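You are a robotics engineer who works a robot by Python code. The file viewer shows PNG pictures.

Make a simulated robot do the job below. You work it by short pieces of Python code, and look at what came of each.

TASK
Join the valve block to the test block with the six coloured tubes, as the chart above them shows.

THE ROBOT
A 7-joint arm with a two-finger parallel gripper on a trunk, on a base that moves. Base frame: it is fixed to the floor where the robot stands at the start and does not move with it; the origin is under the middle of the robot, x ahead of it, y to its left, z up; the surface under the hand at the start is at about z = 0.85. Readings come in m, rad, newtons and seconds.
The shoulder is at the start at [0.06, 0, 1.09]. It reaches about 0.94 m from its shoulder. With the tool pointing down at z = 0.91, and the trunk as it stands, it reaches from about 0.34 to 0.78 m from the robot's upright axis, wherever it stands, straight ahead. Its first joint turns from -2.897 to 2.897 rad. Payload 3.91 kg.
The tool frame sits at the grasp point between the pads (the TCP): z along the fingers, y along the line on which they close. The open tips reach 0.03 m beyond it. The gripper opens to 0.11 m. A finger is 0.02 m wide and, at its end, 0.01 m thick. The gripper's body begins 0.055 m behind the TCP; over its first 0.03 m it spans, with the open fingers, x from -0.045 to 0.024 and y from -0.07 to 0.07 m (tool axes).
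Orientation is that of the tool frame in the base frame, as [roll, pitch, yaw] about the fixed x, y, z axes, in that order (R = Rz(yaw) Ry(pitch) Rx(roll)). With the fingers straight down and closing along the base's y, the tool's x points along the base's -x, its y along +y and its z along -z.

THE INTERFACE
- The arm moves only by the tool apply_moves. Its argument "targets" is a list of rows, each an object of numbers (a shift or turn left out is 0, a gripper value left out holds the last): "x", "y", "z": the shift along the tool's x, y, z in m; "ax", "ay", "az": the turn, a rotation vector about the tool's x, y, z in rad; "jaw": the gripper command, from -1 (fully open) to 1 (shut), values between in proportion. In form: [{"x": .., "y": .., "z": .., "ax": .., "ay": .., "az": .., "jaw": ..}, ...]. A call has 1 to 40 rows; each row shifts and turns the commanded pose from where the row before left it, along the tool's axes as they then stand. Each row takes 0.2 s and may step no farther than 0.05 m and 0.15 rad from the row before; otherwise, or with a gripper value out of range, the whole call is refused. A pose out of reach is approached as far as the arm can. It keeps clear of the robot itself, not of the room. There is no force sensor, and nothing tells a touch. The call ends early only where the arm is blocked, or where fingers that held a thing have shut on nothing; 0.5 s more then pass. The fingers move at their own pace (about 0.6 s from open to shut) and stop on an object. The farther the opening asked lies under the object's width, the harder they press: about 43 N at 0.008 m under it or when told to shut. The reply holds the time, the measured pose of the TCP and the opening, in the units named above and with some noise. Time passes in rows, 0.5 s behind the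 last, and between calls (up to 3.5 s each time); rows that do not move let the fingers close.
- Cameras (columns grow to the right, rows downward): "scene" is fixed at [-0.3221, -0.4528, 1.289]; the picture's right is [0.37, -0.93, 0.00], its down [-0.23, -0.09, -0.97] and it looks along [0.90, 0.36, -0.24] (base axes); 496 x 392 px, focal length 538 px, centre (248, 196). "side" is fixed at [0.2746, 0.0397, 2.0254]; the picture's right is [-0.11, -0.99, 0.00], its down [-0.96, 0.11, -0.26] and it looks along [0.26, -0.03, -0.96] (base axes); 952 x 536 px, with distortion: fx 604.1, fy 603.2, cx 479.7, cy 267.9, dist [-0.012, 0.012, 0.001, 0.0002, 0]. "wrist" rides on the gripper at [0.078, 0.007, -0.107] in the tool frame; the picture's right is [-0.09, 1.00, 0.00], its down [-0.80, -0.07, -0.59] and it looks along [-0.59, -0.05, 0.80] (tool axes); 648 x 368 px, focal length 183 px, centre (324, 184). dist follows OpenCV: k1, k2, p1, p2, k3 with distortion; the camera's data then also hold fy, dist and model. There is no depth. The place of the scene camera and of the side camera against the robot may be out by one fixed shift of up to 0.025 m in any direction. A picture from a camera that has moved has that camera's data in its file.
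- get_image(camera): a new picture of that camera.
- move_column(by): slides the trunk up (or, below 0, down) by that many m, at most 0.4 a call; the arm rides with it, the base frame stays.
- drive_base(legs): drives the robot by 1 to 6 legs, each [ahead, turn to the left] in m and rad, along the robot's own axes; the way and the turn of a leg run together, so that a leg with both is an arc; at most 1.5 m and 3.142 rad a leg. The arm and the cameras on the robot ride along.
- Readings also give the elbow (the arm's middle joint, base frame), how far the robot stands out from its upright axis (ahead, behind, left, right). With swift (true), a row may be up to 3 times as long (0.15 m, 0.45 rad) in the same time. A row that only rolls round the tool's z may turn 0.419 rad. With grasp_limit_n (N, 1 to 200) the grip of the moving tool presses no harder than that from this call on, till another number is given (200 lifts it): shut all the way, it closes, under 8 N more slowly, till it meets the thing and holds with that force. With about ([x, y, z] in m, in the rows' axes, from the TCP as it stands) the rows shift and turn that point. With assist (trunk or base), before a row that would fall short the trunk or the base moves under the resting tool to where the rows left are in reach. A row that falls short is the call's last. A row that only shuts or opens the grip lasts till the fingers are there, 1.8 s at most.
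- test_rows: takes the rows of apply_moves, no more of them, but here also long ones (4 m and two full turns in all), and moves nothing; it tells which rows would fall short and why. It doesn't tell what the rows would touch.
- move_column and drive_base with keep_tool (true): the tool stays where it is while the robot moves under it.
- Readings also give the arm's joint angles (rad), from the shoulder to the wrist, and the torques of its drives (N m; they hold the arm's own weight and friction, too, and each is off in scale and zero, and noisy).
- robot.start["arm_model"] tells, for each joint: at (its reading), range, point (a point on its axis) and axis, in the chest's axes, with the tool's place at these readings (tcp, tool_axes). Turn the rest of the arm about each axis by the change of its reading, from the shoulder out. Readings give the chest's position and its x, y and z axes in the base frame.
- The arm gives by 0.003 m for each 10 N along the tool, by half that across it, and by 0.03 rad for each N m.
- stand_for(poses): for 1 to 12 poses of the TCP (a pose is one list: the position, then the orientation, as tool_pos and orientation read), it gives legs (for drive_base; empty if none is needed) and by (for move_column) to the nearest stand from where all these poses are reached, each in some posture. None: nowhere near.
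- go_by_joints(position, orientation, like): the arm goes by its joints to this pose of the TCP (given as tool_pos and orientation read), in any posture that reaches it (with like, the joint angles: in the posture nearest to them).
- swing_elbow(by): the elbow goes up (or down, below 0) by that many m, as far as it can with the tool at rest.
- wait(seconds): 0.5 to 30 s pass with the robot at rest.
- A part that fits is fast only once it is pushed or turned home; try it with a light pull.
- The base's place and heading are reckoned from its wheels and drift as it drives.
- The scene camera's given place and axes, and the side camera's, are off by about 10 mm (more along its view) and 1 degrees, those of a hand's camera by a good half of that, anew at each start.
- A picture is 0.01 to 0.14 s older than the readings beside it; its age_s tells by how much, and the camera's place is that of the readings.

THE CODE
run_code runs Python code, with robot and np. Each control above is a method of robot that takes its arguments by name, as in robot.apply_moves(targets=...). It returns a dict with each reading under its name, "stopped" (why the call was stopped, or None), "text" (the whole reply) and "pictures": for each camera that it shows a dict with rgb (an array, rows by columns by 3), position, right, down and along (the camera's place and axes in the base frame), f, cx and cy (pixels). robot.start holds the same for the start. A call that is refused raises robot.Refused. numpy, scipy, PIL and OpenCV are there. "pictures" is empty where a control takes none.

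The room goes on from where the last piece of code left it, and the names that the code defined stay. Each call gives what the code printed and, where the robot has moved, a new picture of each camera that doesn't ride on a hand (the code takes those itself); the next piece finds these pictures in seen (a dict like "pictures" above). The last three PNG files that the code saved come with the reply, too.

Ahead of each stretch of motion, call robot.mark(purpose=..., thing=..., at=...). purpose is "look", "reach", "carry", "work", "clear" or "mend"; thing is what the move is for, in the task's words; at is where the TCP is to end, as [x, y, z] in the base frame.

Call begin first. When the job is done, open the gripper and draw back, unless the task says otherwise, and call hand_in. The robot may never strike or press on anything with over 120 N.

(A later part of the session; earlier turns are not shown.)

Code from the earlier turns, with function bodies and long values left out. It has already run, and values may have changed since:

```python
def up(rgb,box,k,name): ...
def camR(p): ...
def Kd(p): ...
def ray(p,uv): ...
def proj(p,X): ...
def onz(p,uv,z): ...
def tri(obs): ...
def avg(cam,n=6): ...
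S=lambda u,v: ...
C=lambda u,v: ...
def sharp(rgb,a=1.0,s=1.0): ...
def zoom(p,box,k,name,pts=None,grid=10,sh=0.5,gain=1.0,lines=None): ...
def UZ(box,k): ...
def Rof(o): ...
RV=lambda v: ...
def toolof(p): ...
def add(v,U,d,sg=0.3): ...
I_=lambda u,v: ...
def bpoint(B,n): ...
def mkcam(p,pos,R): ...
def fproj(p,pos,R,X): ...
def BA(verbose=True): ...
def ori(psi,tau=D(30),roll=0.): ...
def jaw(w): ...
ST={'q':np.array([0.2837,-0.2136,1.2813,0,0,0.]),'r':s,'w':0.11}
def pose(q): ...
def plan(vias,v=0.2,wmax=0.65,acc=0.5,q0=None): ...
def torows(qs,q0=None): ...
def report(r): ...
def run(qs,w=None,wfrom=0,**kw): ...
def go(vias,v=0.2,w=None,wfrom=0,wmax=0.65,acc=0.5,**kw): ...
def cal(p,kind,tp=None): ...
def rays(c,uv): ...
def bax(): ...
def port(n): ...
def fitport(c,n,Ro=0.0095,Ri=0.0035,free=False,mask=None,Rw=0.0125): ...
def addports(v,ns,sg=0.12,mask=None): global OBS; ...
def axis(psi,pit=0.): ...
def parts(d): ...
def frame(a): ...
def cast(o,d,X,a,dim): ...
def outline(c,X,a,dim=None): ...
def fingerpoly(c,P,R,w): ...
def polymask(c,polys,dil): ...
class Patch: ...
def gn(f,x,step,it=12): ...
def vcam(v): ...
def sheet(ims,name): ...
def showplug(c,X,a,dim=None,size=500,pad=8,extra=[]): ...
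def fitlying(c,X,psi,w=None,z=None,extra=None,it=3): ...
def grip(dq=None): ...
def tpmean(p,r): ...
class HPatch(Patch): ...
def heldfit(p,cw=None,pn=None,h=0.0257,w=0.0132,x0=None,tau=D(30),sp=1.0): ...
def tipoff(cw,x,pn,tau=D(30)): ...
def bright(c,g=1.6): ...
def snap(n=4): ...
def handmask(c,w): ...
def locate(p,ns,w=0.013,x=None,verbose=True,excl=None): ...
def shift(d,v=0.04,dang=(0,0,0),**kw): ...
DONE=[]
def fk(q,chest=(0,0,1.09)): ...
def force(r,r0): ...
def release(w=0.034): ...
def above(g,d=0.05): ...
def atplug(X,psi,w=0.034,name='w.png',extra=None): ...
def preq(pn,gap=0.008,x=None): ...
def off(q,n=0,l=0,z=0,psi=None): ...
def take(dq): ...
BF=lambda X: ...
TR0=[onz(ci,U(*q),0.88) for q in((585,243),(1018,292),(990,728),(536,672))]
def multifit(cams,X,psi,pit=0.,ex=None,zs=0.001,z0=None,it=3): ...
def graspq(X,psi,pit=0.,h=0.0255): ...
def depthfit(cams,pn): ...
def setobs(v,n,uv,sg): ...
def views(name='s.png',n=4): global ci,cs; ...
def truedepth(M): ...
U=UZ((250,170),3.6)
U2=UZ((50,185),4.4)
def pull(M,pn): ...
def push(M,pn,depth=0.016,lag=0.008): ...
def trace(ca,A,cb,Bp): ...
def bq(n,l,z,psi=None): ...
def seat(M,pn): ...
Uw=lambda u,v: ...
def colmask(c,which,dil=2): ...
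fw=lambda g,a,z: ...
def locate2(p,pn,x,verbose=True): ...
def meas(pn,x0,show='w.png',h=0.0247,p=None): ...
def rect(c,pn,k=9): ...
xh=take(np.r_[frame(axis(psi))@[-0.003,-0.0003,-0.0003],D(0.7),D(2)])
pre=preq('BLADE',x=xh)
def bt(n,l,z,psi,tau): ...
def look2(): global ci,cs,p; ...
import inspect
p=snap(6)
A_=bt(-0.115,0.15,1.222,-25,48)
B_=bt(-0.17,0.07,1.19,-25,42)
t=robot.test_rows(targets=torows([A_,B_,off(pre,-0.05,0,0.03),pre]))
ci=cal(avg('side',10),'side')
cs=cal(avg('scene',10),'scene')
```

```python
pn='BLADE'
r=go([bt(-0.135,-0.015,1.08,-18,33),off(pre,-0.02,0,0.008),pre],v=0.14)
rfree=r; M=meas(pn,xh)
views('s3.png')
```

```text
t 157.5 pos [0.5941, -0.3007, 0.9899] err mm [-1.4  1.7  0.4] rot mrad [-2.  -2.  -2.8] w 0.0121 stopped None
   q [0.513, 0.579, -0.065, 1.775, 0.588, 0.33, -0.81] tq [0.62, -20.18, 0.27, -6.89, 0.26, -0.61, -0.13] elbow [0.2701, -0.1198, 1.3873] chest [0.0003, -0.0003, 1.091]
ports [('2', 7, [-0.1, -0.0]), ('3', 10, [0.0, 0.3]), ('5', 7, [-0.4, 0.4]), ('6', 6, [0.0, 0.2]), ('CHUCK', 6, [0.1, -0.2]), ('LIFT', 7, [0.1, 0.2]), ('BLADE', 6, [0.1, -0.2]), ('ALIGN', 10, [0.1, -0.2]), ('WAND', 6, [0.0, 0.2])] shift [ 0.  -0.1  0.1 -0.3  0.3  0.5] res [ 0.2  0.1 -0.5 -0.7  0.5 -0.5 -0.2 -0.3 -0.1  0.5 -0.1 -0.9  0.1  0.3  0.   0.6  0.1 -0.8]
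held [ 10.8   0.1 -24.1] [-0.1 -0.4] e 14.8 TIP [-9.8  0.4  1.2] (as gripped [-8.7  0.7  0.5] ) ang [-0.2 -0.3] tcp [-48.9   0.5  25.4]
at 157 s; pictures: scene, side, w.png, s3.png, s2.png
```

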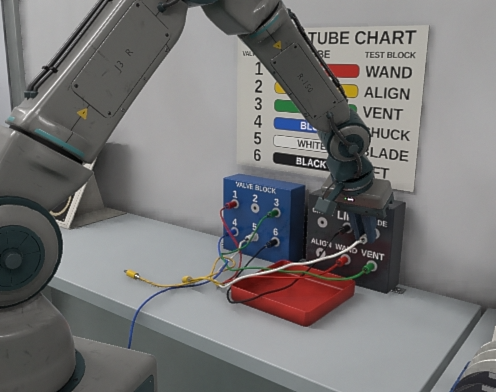

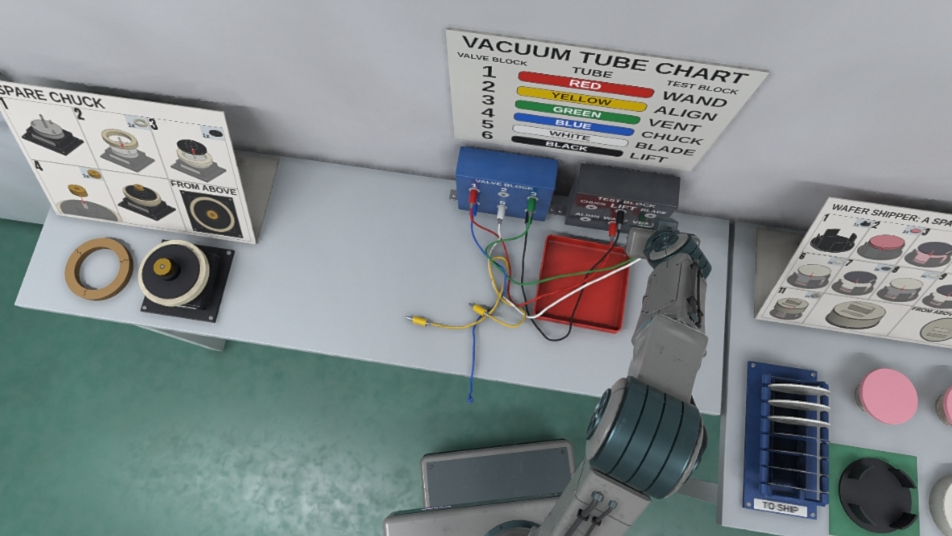

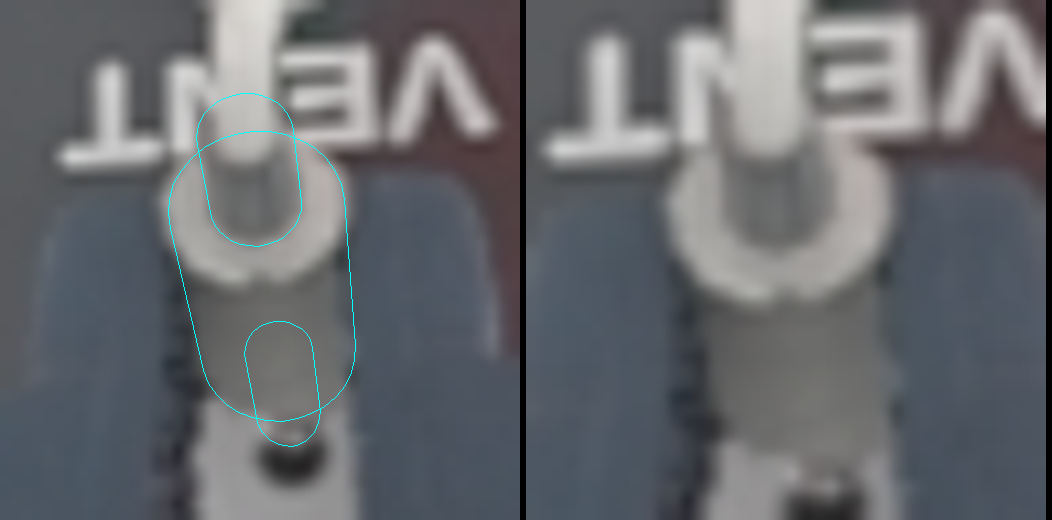

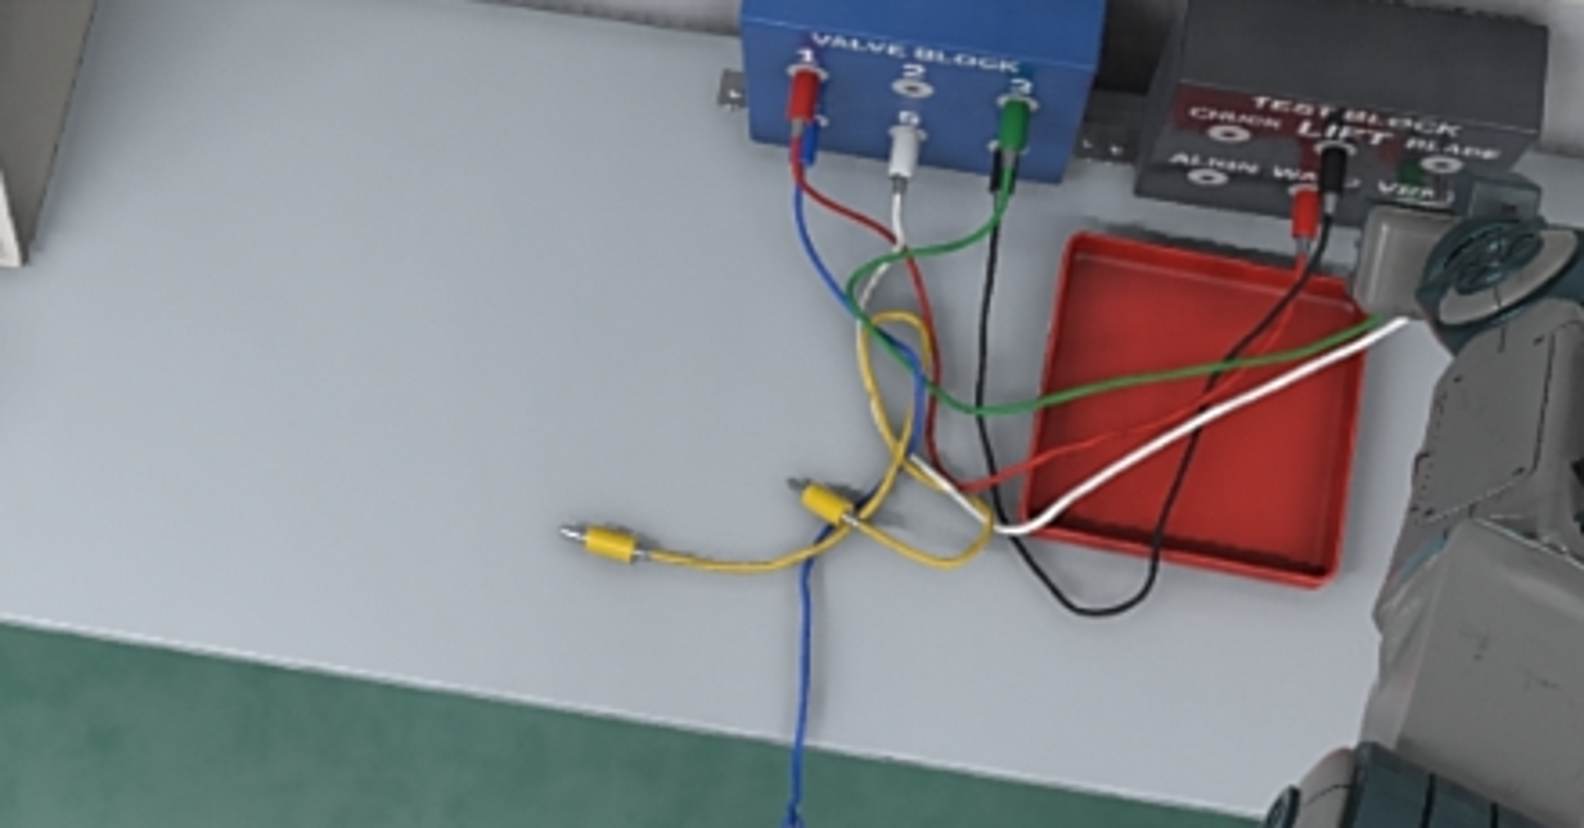

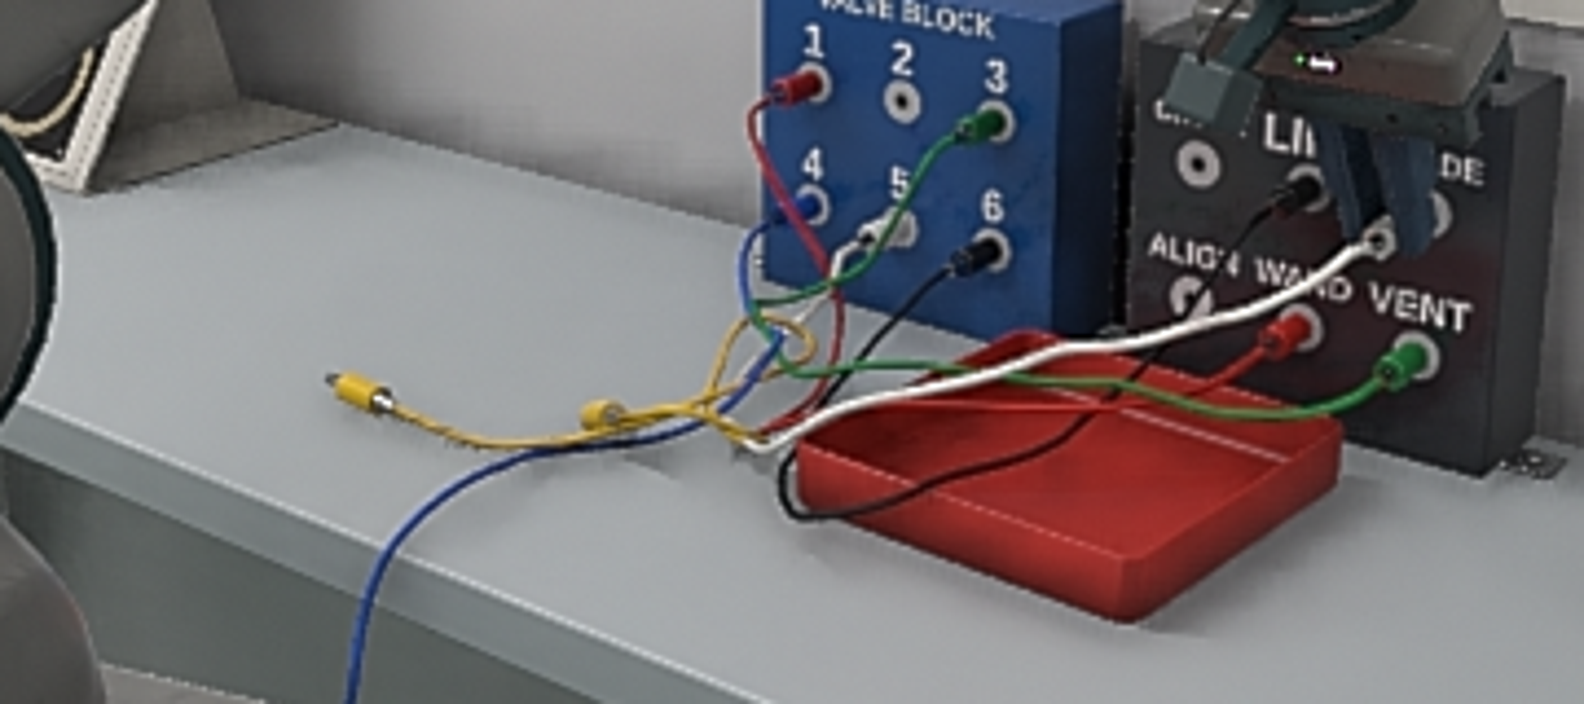

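```python
M=seat(M,pn)
```

```text
t 159.3 pos [0.6162, -0.3074, 0.991] err mm [-11.    4.2   2.1] rot mrad [ 4.6 15.1 -0.7] w 0.0121 stopped None
   q [0.473, 0.635, -0.105, 1.674, 0.56, 0.386, -0.756] tq [-1.66, -20.81, 1.1, -14.73, 0.99, -3.88, -0.01] elbow [0.2883, -0.1211, 1.3736] chest [-0.0019, 0.0002, 1.0906]
force [21.3 -2.5 -2.8]
ports [('3', 10, [0.8, -0.4]), ('5', 8, [0.7, -0.8]), ('6', 7, [0.7, -0.9]), ('CHUCK', 7, [0.6, -0.9]), ('LIFT', 9, [0.3, -0.4]), ('ALIGN', 12, [0.6, -1.2]), ('WAND', 7, [0.1, -0.6])] shift [ 0.4 -0.3  0.4  0.5 -0.2 -0. ] res [-0.3 -0.7  0.3 -0.4  0.3 -0.2 -0.1  0.9 -0.1 -0.9 -0.1  1.   0.4 -0.9]
held [  9.8  -0.4 -23.8] [-2.  -1.4] e 8.3 TIP [11.9 -1.3  1.2] (as gripped [12.9  0.1  1.4] ) ang [-1.9 -1.6] tcp [-26.1   0.   25.9]
depth on axis 15.1
t 160.3 pos [0.616, -0.3072, 0.9907] err mm [0.4 1.3 1.8] rot mrad [-3.3 -3.7  1.7] w 0.0121 stopped None
   q [0.485, 0.623, -0.093, 1.693, 0.567, 0.365, -0.77] tq [0.65, -20.45, 0.18, -5.85, 0.16, 0.08, -0.09] elbow [0.2821, -0.1197, 1.3789] chest [0.0011, -0.0005, 1.0908]
force [-4.2  1.   1.5]
ports [('3', 10, [0.6, 0.1]), ('5', 7, [0.4, -0.2]), ('6', 8, [0.4, -0.2]), ('CHUCK', 7, [0.3, -0.4]), ('LIFT', 9, [0.0, -0.1]), ('ALIGN', 12, [0.2, -0.6]), ('WAND', 9, [-0.1, 0.0])] shift [ 0.4 -0.   0.   0.1  0.2 -0.2] res [-0.7 -0.7  0.2 -0.5  0.  -0.4 -0.   0.9  0.  -0.6  0.   0.8  0.4 -1.1]
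held [  9.8  -0.4 -23.8] [-2.  -1.4] e 7.5 TIP [11.8 -1.4  1.3] (as gripped [11.8 -1.4  1.3] ) ang [-2.  -1.1] tcp [-26.3   0.1  25.7]
depth on axis 15.2
at 160 s; pictures: scene, side, w.png
```

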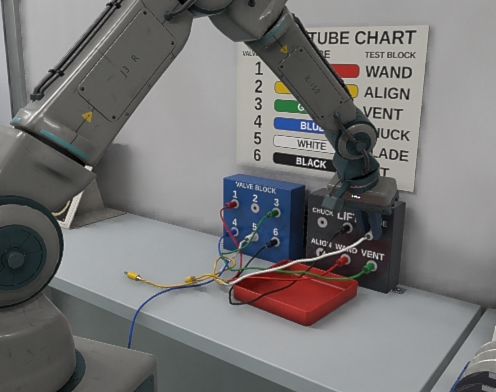

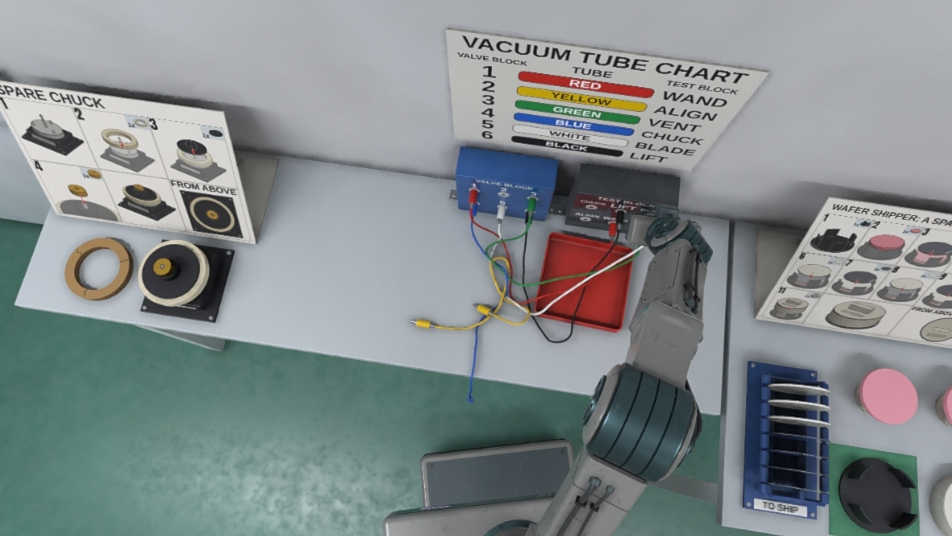

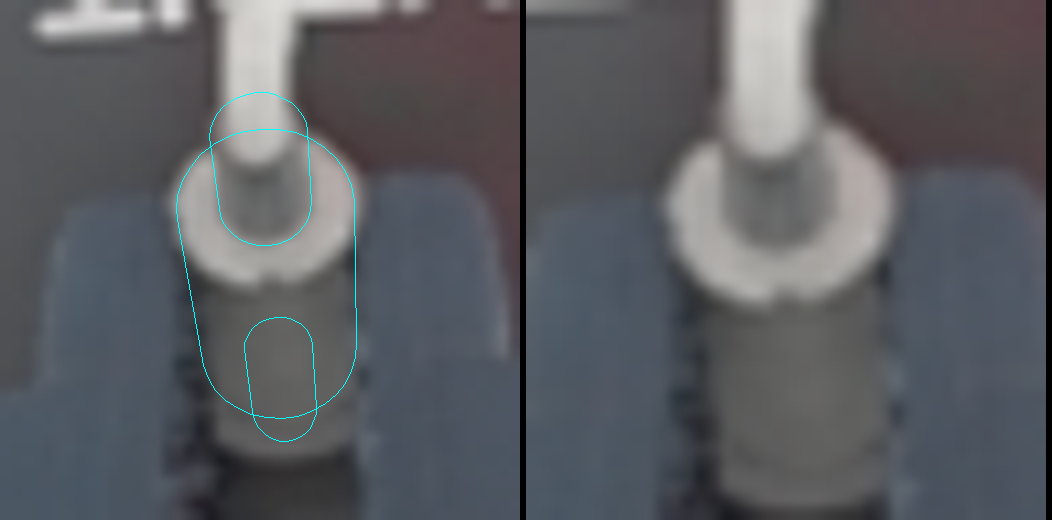

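```python
views(n=8)
zoom(ci,(520,220,650,345),9,'s3.png')
```

```text
at 160 s; pictures: s.png, s2.png, s3.png
```

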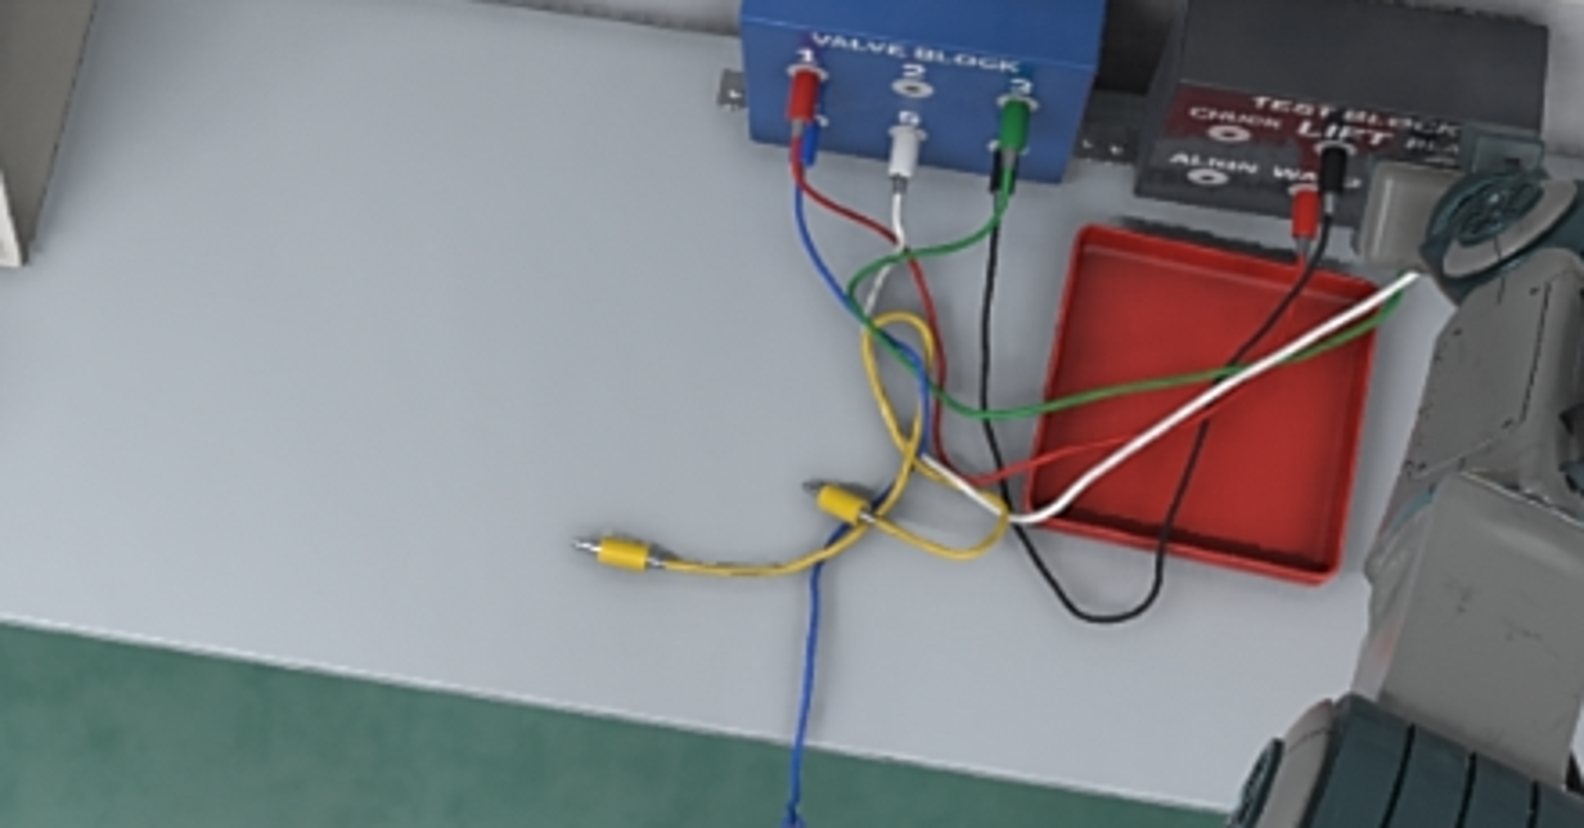

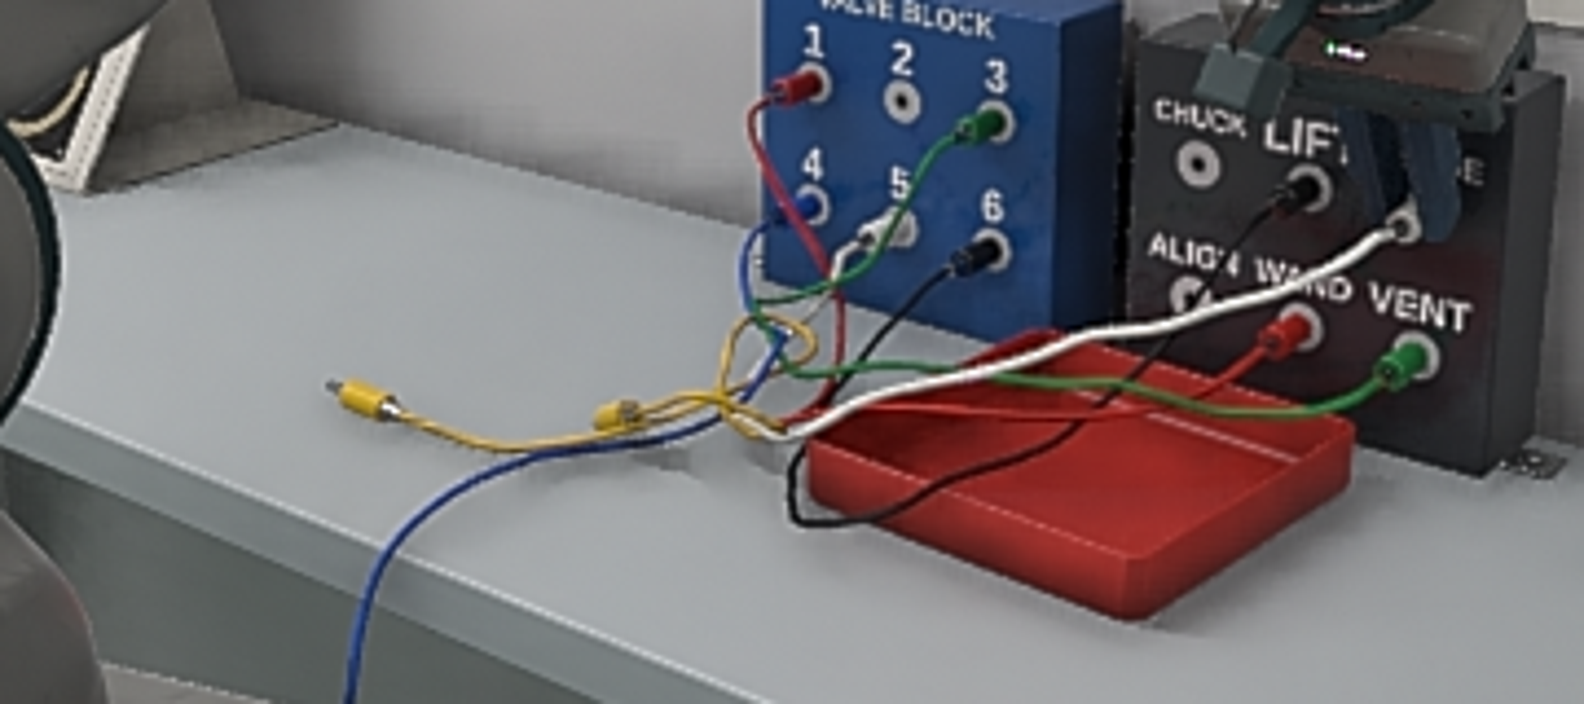

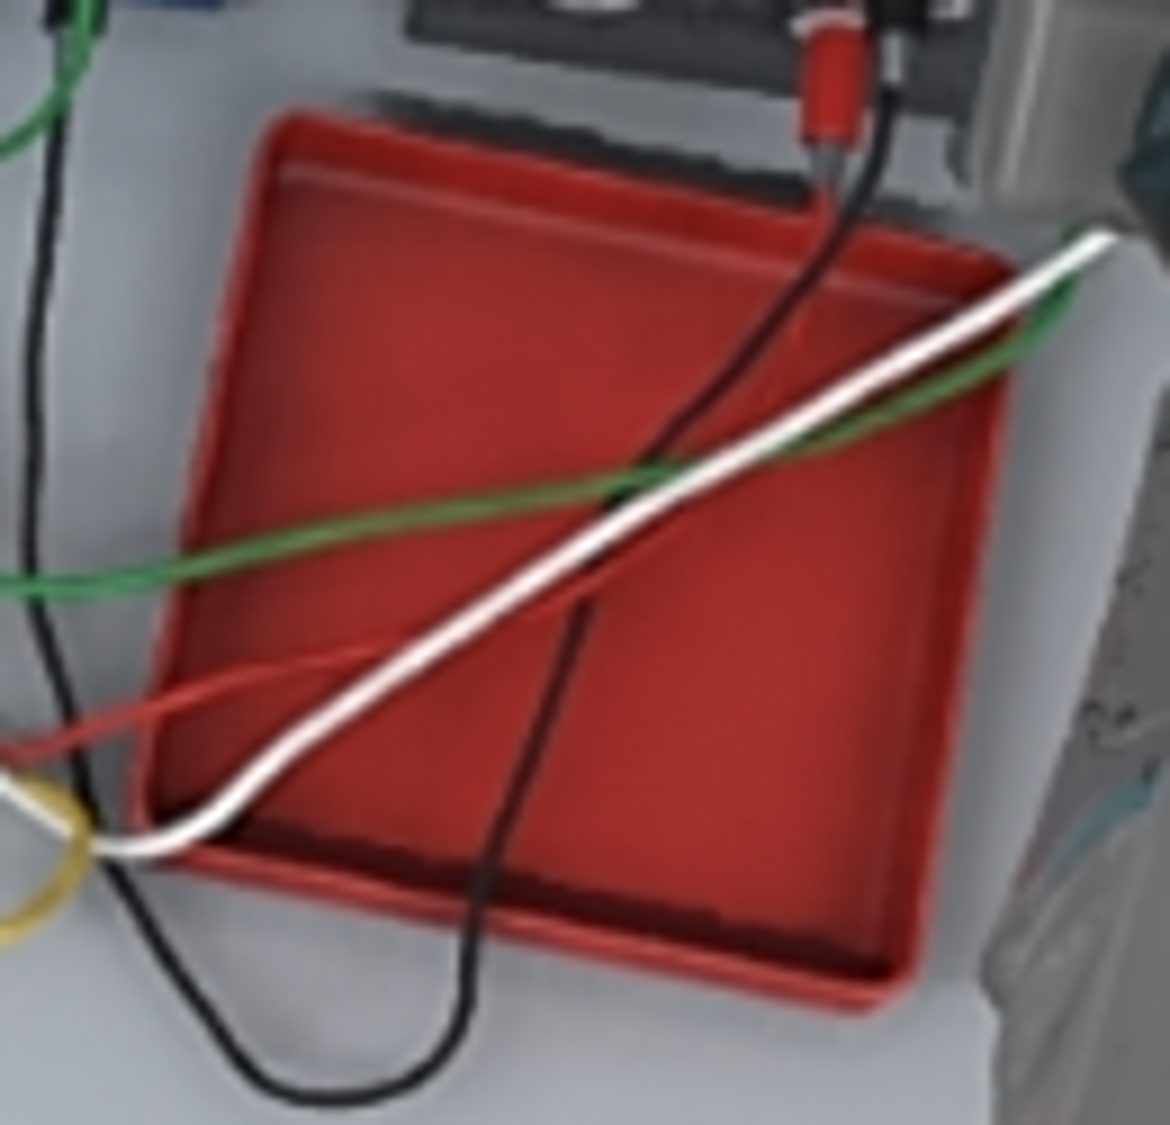

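```python
U3=UZ((520,220),9)
cr=np.array([BF(onz(ci,U3(*a),0.88))[:2] for a in [(268,103),(1032,260),(912,1020),(122,850)]]);print(cr,cr.mean(0)-np.array(TR0)[:,:2].mean(0))
res={}
for nm,(a1,b1),(a2,b2) in [('ya',((820,492),(600,418)),((866,513),(632,412))),('yb',((601,549),(345,392)),((647,557),(385,407)))]:
    F,e1=tri([(ci,U(*a1)),(cs,U2(*b1))]);Bk,e2=tri([(ci,U(*a2)),(cs,U2(*b2))]);d=F-Bk;X=(F+Bk)/2
    psi=np.arctan2(d[1],d[0]);pit=np.arcsin(d[2]/np.linalg.norm(d));print(nm,BF(X),np.degrees([psi,pit]),np.linalg.norm(d),e1,e2)
    x,e=multifit([ci,cs],X,psi,pit,zs=0.01);print('  fit',BF(x[:3]),np.degrees(x[3:]),e);res[nm]=x
sheet([showplug(c,x[:3],axis(x[3],x[4]),size=380) for x in res.values() for c in (ci,cs)],'s.png')
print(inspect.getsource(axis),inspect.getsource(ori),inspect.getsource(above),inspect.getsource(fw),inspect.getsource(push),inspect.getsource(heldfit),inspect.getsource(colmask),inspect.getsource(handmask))
```

```text
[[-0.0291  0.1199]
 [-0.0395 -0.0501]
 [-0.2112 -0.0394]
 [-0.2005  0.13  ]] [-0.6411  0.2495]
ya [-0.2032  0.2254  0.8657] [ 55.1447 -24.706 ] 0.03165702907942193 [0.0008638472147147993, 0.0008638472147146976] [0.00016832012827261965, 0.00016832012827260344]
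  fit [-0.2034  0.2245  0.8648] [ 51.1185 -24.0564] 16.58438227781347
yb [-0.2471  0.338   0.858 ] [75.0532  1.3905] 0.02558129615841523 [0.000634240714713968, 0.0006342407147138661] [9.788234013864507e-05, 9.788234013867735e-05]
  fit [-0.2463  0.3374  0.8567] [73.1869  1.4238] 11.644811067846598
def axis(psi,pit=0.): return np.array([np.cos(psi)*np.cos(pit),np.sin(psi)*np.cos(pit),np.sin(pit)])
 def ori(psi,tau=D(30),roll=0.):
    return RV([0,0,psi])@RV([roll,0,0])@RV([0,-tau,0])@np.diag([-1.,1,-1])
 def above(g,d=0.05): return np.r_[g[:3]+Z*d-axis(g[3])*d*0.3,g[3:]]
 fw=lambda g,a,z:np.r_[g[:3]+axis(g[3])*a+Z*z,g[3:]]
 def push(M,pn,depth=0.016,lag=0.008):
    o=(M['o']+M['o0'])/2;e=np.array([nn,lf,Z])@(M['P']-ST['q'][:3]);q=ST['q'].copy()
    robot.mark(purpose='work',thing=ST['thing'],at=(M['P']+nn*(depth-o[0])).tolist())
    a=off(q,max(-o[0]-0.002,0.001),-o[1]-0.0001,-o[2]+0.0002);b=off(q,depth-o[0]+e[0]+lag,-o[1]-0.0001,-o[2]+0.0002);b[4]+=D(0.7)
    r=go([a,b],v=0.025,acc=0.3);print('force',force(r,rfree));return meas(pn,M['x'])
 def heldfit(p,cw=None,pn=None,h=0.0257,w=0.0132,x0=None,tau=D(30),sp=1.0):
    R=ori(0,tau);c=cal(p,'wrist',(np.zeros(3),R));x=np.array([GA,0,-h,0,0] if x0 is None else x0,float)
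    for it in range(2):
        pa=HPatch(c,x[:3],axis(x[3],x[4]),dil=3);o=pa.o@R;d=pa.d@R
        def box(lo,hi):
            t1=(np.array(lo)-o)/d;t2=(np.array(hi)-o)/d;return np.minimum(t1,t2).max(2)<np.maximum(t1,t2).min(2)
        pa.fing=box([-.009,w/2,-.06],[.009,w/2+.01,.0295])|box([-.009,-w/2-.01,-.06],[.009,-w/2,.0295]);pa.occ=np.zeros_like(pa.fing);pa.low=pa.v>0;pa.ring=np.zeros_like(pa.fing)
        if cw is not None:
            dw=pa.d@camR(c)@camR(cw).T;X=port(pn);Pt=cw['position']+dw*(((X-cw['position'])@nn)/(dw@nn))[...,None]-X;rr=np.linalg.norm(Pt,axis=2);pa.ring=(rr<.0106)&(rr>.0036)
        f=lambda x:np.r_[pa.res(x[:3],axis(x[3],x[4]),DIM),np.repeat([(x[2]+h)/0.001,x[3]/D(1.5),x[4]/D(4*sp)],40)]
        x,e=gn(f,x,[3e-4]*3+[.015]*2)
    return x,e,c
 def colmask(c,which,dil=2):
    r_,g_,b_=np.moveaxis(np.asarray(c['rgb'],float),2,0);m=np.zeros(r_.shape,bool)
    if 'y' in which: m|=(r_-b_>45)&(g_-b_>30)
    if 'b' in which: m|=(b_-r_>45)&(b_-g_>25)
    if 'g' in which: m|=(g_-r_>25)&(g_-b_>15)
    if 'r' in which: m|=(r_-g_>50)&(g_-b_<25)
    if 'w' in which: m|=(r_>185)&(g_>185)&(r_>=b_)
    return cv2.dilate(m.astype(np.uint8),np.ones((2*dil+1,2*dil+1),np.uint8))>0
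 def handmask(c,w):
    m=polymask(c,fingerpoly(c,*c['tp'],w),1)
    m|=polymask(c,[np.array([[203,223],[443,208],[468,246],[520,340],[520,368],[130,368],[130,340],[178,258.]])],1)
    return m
at 160 s; pictures: s.png
```

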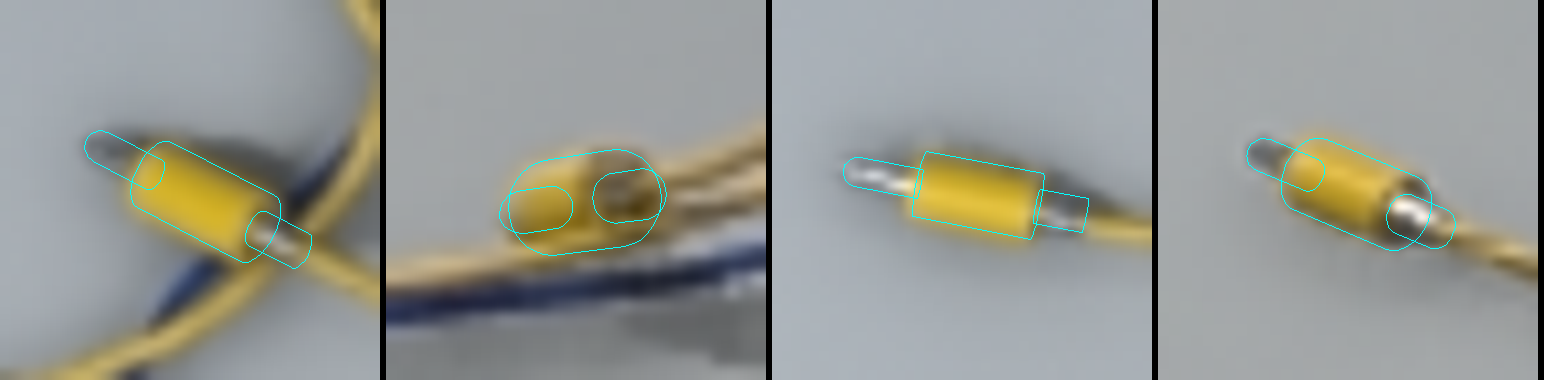

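```python
DONE.append('BLADE')
xa=res['ya'];g=graspq(xa[:3],xa[3],xa[4]);print(BF(g[:3]),np.degrees(g[3:]))
q=ST['q'];v1=off(q,-0.022,0,0.035);v2=bt(-0.15,0.10,1.03,18,18);v3=above(g,0.035)
print(robot.test_rows(targets=torows([v1,v2,v3,g,bt(-0.17,0.18,0.99,25,15),off(preq('ALIGN'),-0.03,0.01,0.04),preq('ALIGN')]))['text'][:500])
release(0.026)
ST['thing']='yellow tube'
qs=plan([v1,v2,v3],v=0.2)
r=run(qs[:2]) if False else None
robot.mark(purpose='reach',thing='yellow tube',at=g[:3].tolist())
r=run(qs)
p=snap(4);cw=cal(p,'wrist',p['tp']);cs=cal(avg('scene',6),'scene')
x,e=multifit([cw,ci,cs],xa[:3],xa[3],xa[4],ex=[handmask(cw,0.026),None,None],zs=0.005);print(BF(x[:3]),np.degrees(x[3:]),e)
sheet([showplug(c,x[:3],axis(x[3],x[4]),size=500,pad=14) for c in (cw,ci,cs)],'s.png');zoom(cw,(100,0,560,260),3,'s2.png')
```

```text
[-0.2045  0.222   0.893 ] [51.1185  5.9436  0.    ]
every row is in reach
t 160.9 pos [0.6151, -0.3077, 0.9904] err mm [-0.5  0.8  1.5] rot mrad [ 2.6 -2.2 -1.2] w 0.0262 stopped None
   q [0.487, 0.623, -0.091, 1.693, 0.569, 0.372, -0.77] tq [-0.27, -20.58, -0.3, -7.22, 0.11, -0.28, 0.02] elbow [0.28, -0.1209, 1.3748] chest [0.0013, -0.0001, 1.09]
t 164.2 pos [0.5083, -0.0004, 0.9275] err mm [-1.3  1.7 -0.5] rot mrad [ 1.4 -0.3  1.5] w 0.0262 stopped None
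   q [0.113, 0.499, 0.089, 2.072, 0.084, 0.513, -1.002] tq [0.56, -16.52, 0.93, -5.34, 0.2, -0.04, -0.08] elbow [0.273, -0.0205, 1.4058] chest [0.0013, -0.0002, 1.09]
[-0.2047  0.2235  0.8652] [ 51.5642 -25.3435] 15.582653318884866
at 164 s; pictures: scene, side, s.png, s2.png
```

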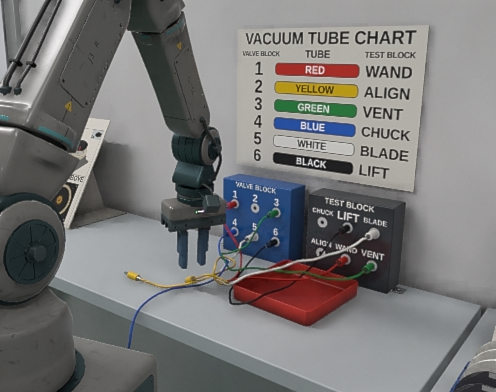

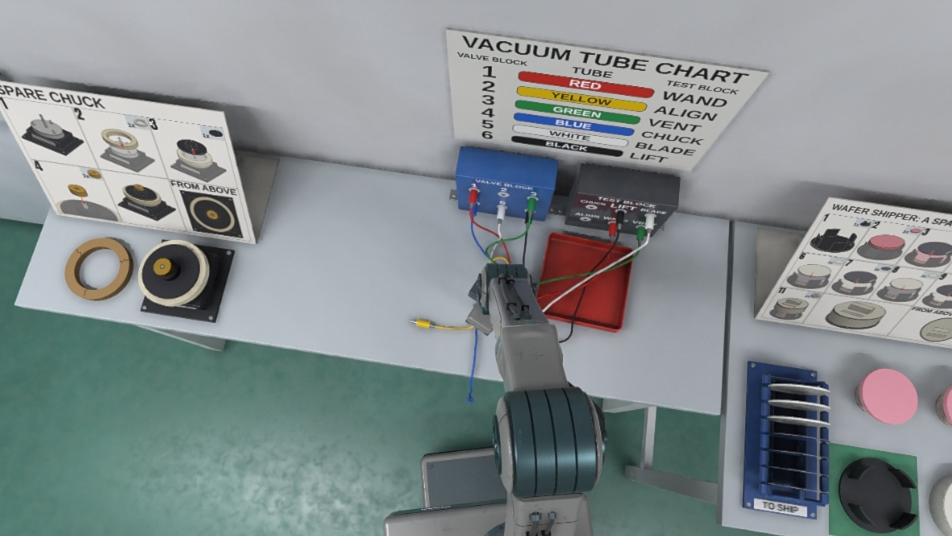

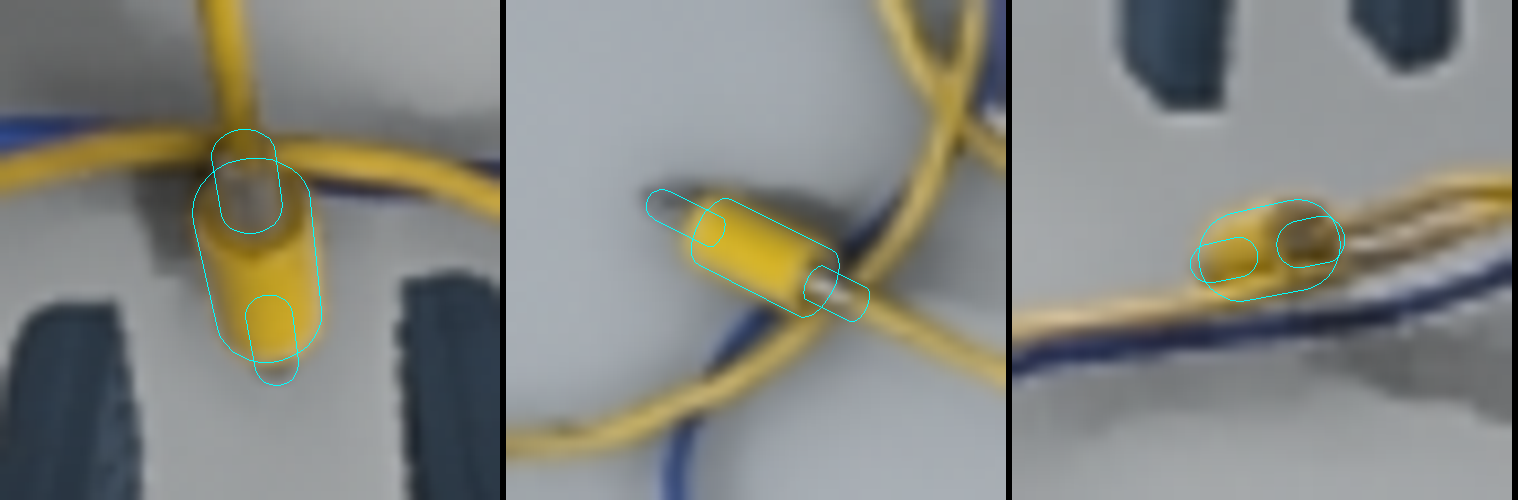

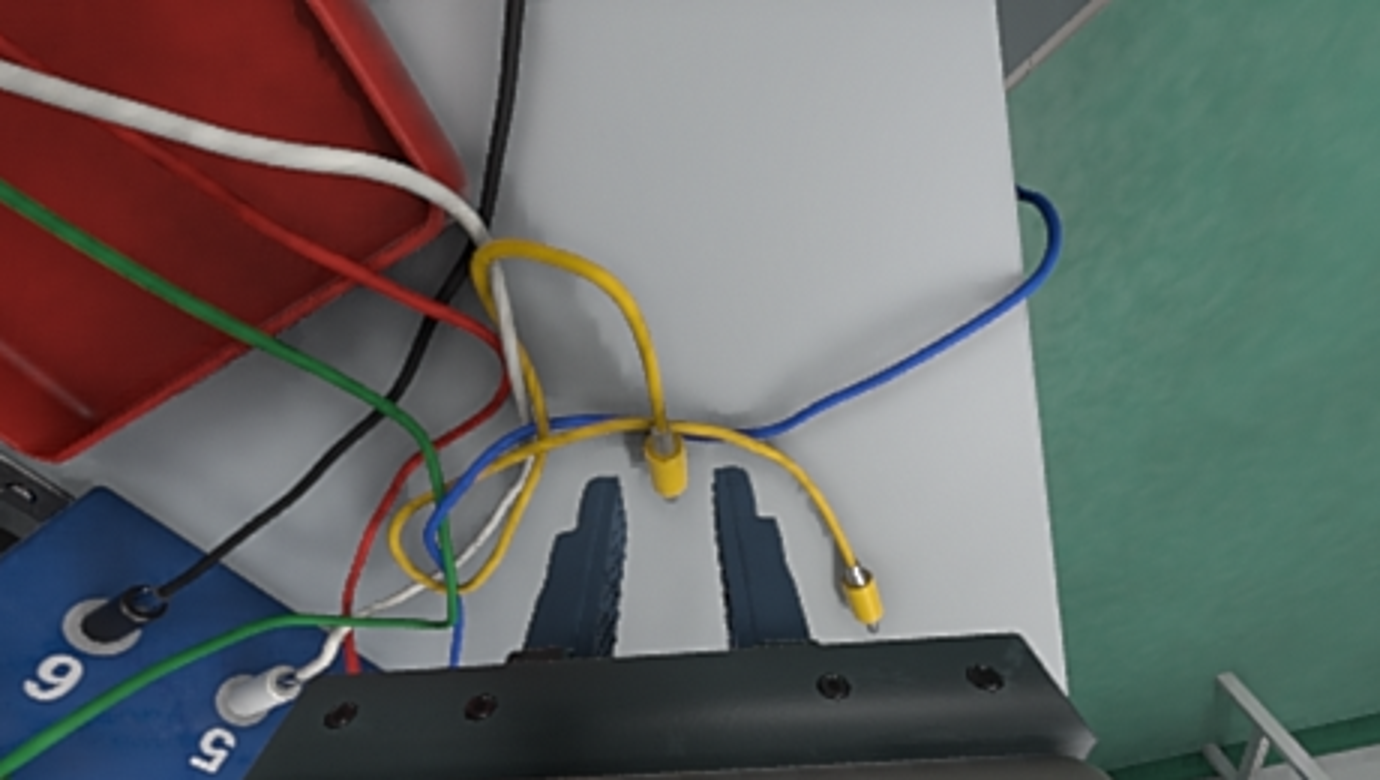

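```python
xa=x;g=graspq(xa[:3],xa[3],xa[4]);err=p['tp'][0]-ST['q'][:3];print(err)
gc=g.copy();gc[:3]-=err
r=go([above(gc,0.012),gc],v=0.06,w=0.021)
p=snap(4);cw=cal(p,'wrist',p['tp']);cs=cal(avg('scene',6),'scene')
xq,e,c=heldfit(p,w=0.021);print((xq[:3]*1000).round(1),np.degrees(xq[3:]).round(1),e)
sheet([showplug(bright(cw,1.3),xa[:3],axis(xa[3],xa[4]),size=600,pad=25),showplug(cs,xa[:3],axis(xa[3],xa[4]),size=600,pad=20)],'s.png')
```

```text
[-0.001   0.0018 -0.0004]
t 165.8 pos [0.5147, 0.0062, 0.8939] err mm [-1.5  2.1  0. ] rot mrad [-1.4  0.3 -2.4] w 0.0212 stopped None
   q [0.073, 0.586, 0.068, 2.046, 0.059, 0.463, -0.967] tq [0.04, -17.39, 0.79, -4.36, 0.15, -0.07, -0.07] elbow [0.3002, -0.0151, 1.383] chest [0.0013, 0.0, 1.09]
[ 12.9   0.3 -24.9] [ 0.  -1.2] 14.153777740637175
at 166 s; pictures: scene, side, s.png
```

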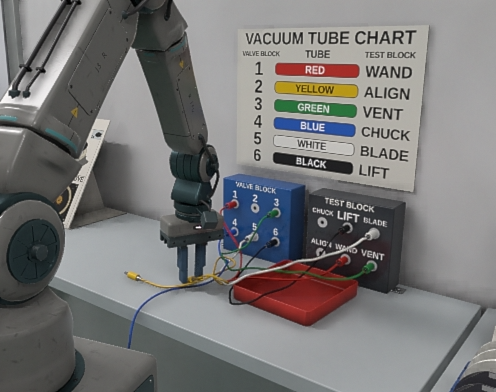

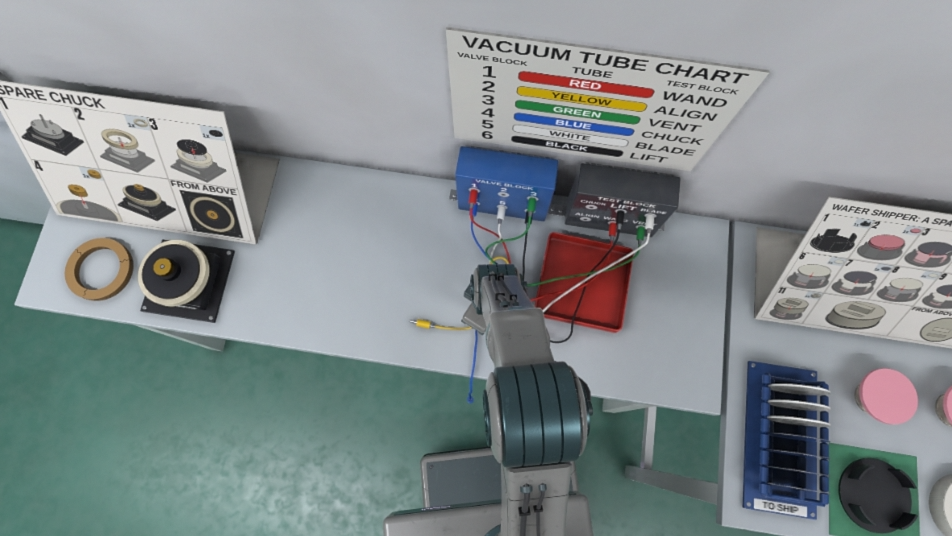

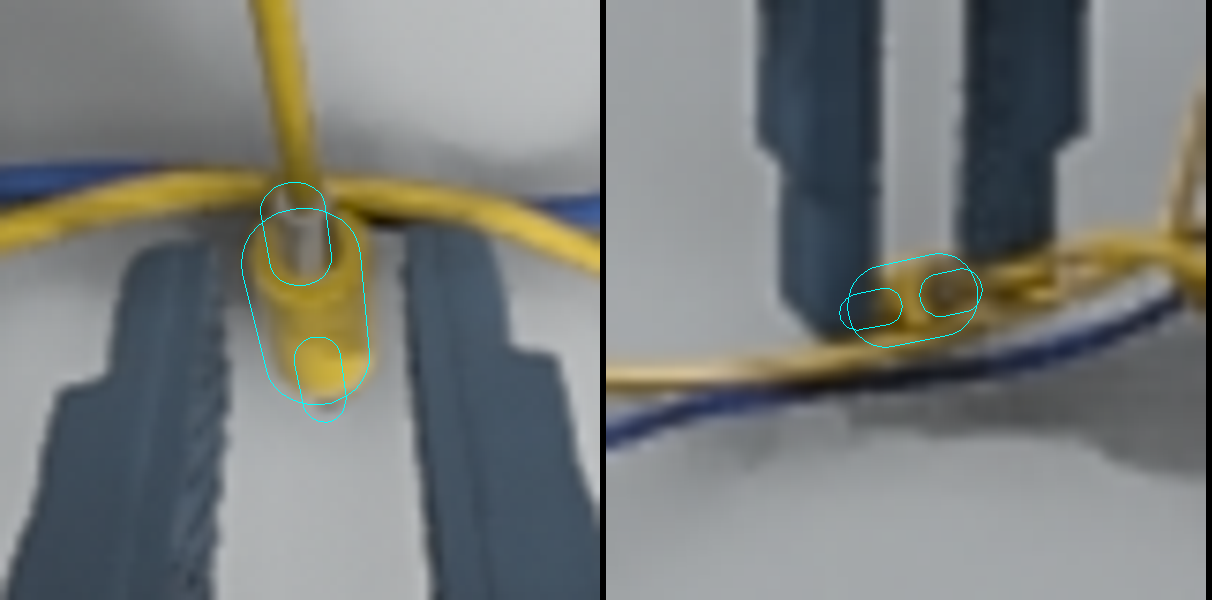

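```python
xh=take(np.array([0,0,-0.0013,0]))
pn='ALIGN';pre=preq(pn,x=xh)
robot.mark(purpose='carry',thing='yellow tube',at=pre[:3].tolist())
q=ST['q']
r=go([off(q,0,-0.005,0.04),bt(-0.175,0.165,0.985,25,18),bt(-0.12,0.11,1.0,0,27)],v=0.12)
look2();zoom(p,(100,0,560,260),3,'s2.png')
```

```text
t 166.5 pos [0.5156, 0.0062, 0.8931] err mm [-0.6  2.1  0.5] rot mrad [-0.6  1.3 -2.3] w 0.0121 stopped None
   q [0.073, 0.59, 0.068, 2.046, 0.059, 0.459, -0.967] tq [0.23, -17.41, 0.78, -4.54, 0.11, -0.03, -0.06] elbow [0.303, -0.0152, 1.3859] chest [0.0014, 0.0, 1.09]
held [ 13.9   0.  -24.7] [0.  0.1] 11.702359341822879
t 169.4 pos [0.568, -0.1213, 1.001] err mm [-0.9  2.7  1. ] rot mrad [-1.4 -4.8 -0.1] w 0.0121 stopped None
   q [0.309, 0.386, 0.028, 2.063, 0.469, 0.26, -0.712] tq [0.77, -15.0, 0.83, -6.55, 0.21, -0.51, -0.08] elbow [0.2304, -0.0556, 1.4277] chest [0.0013, 0.0002, 1.09]
at 170 s; pictures: scene, side, s.png, s2.png
```

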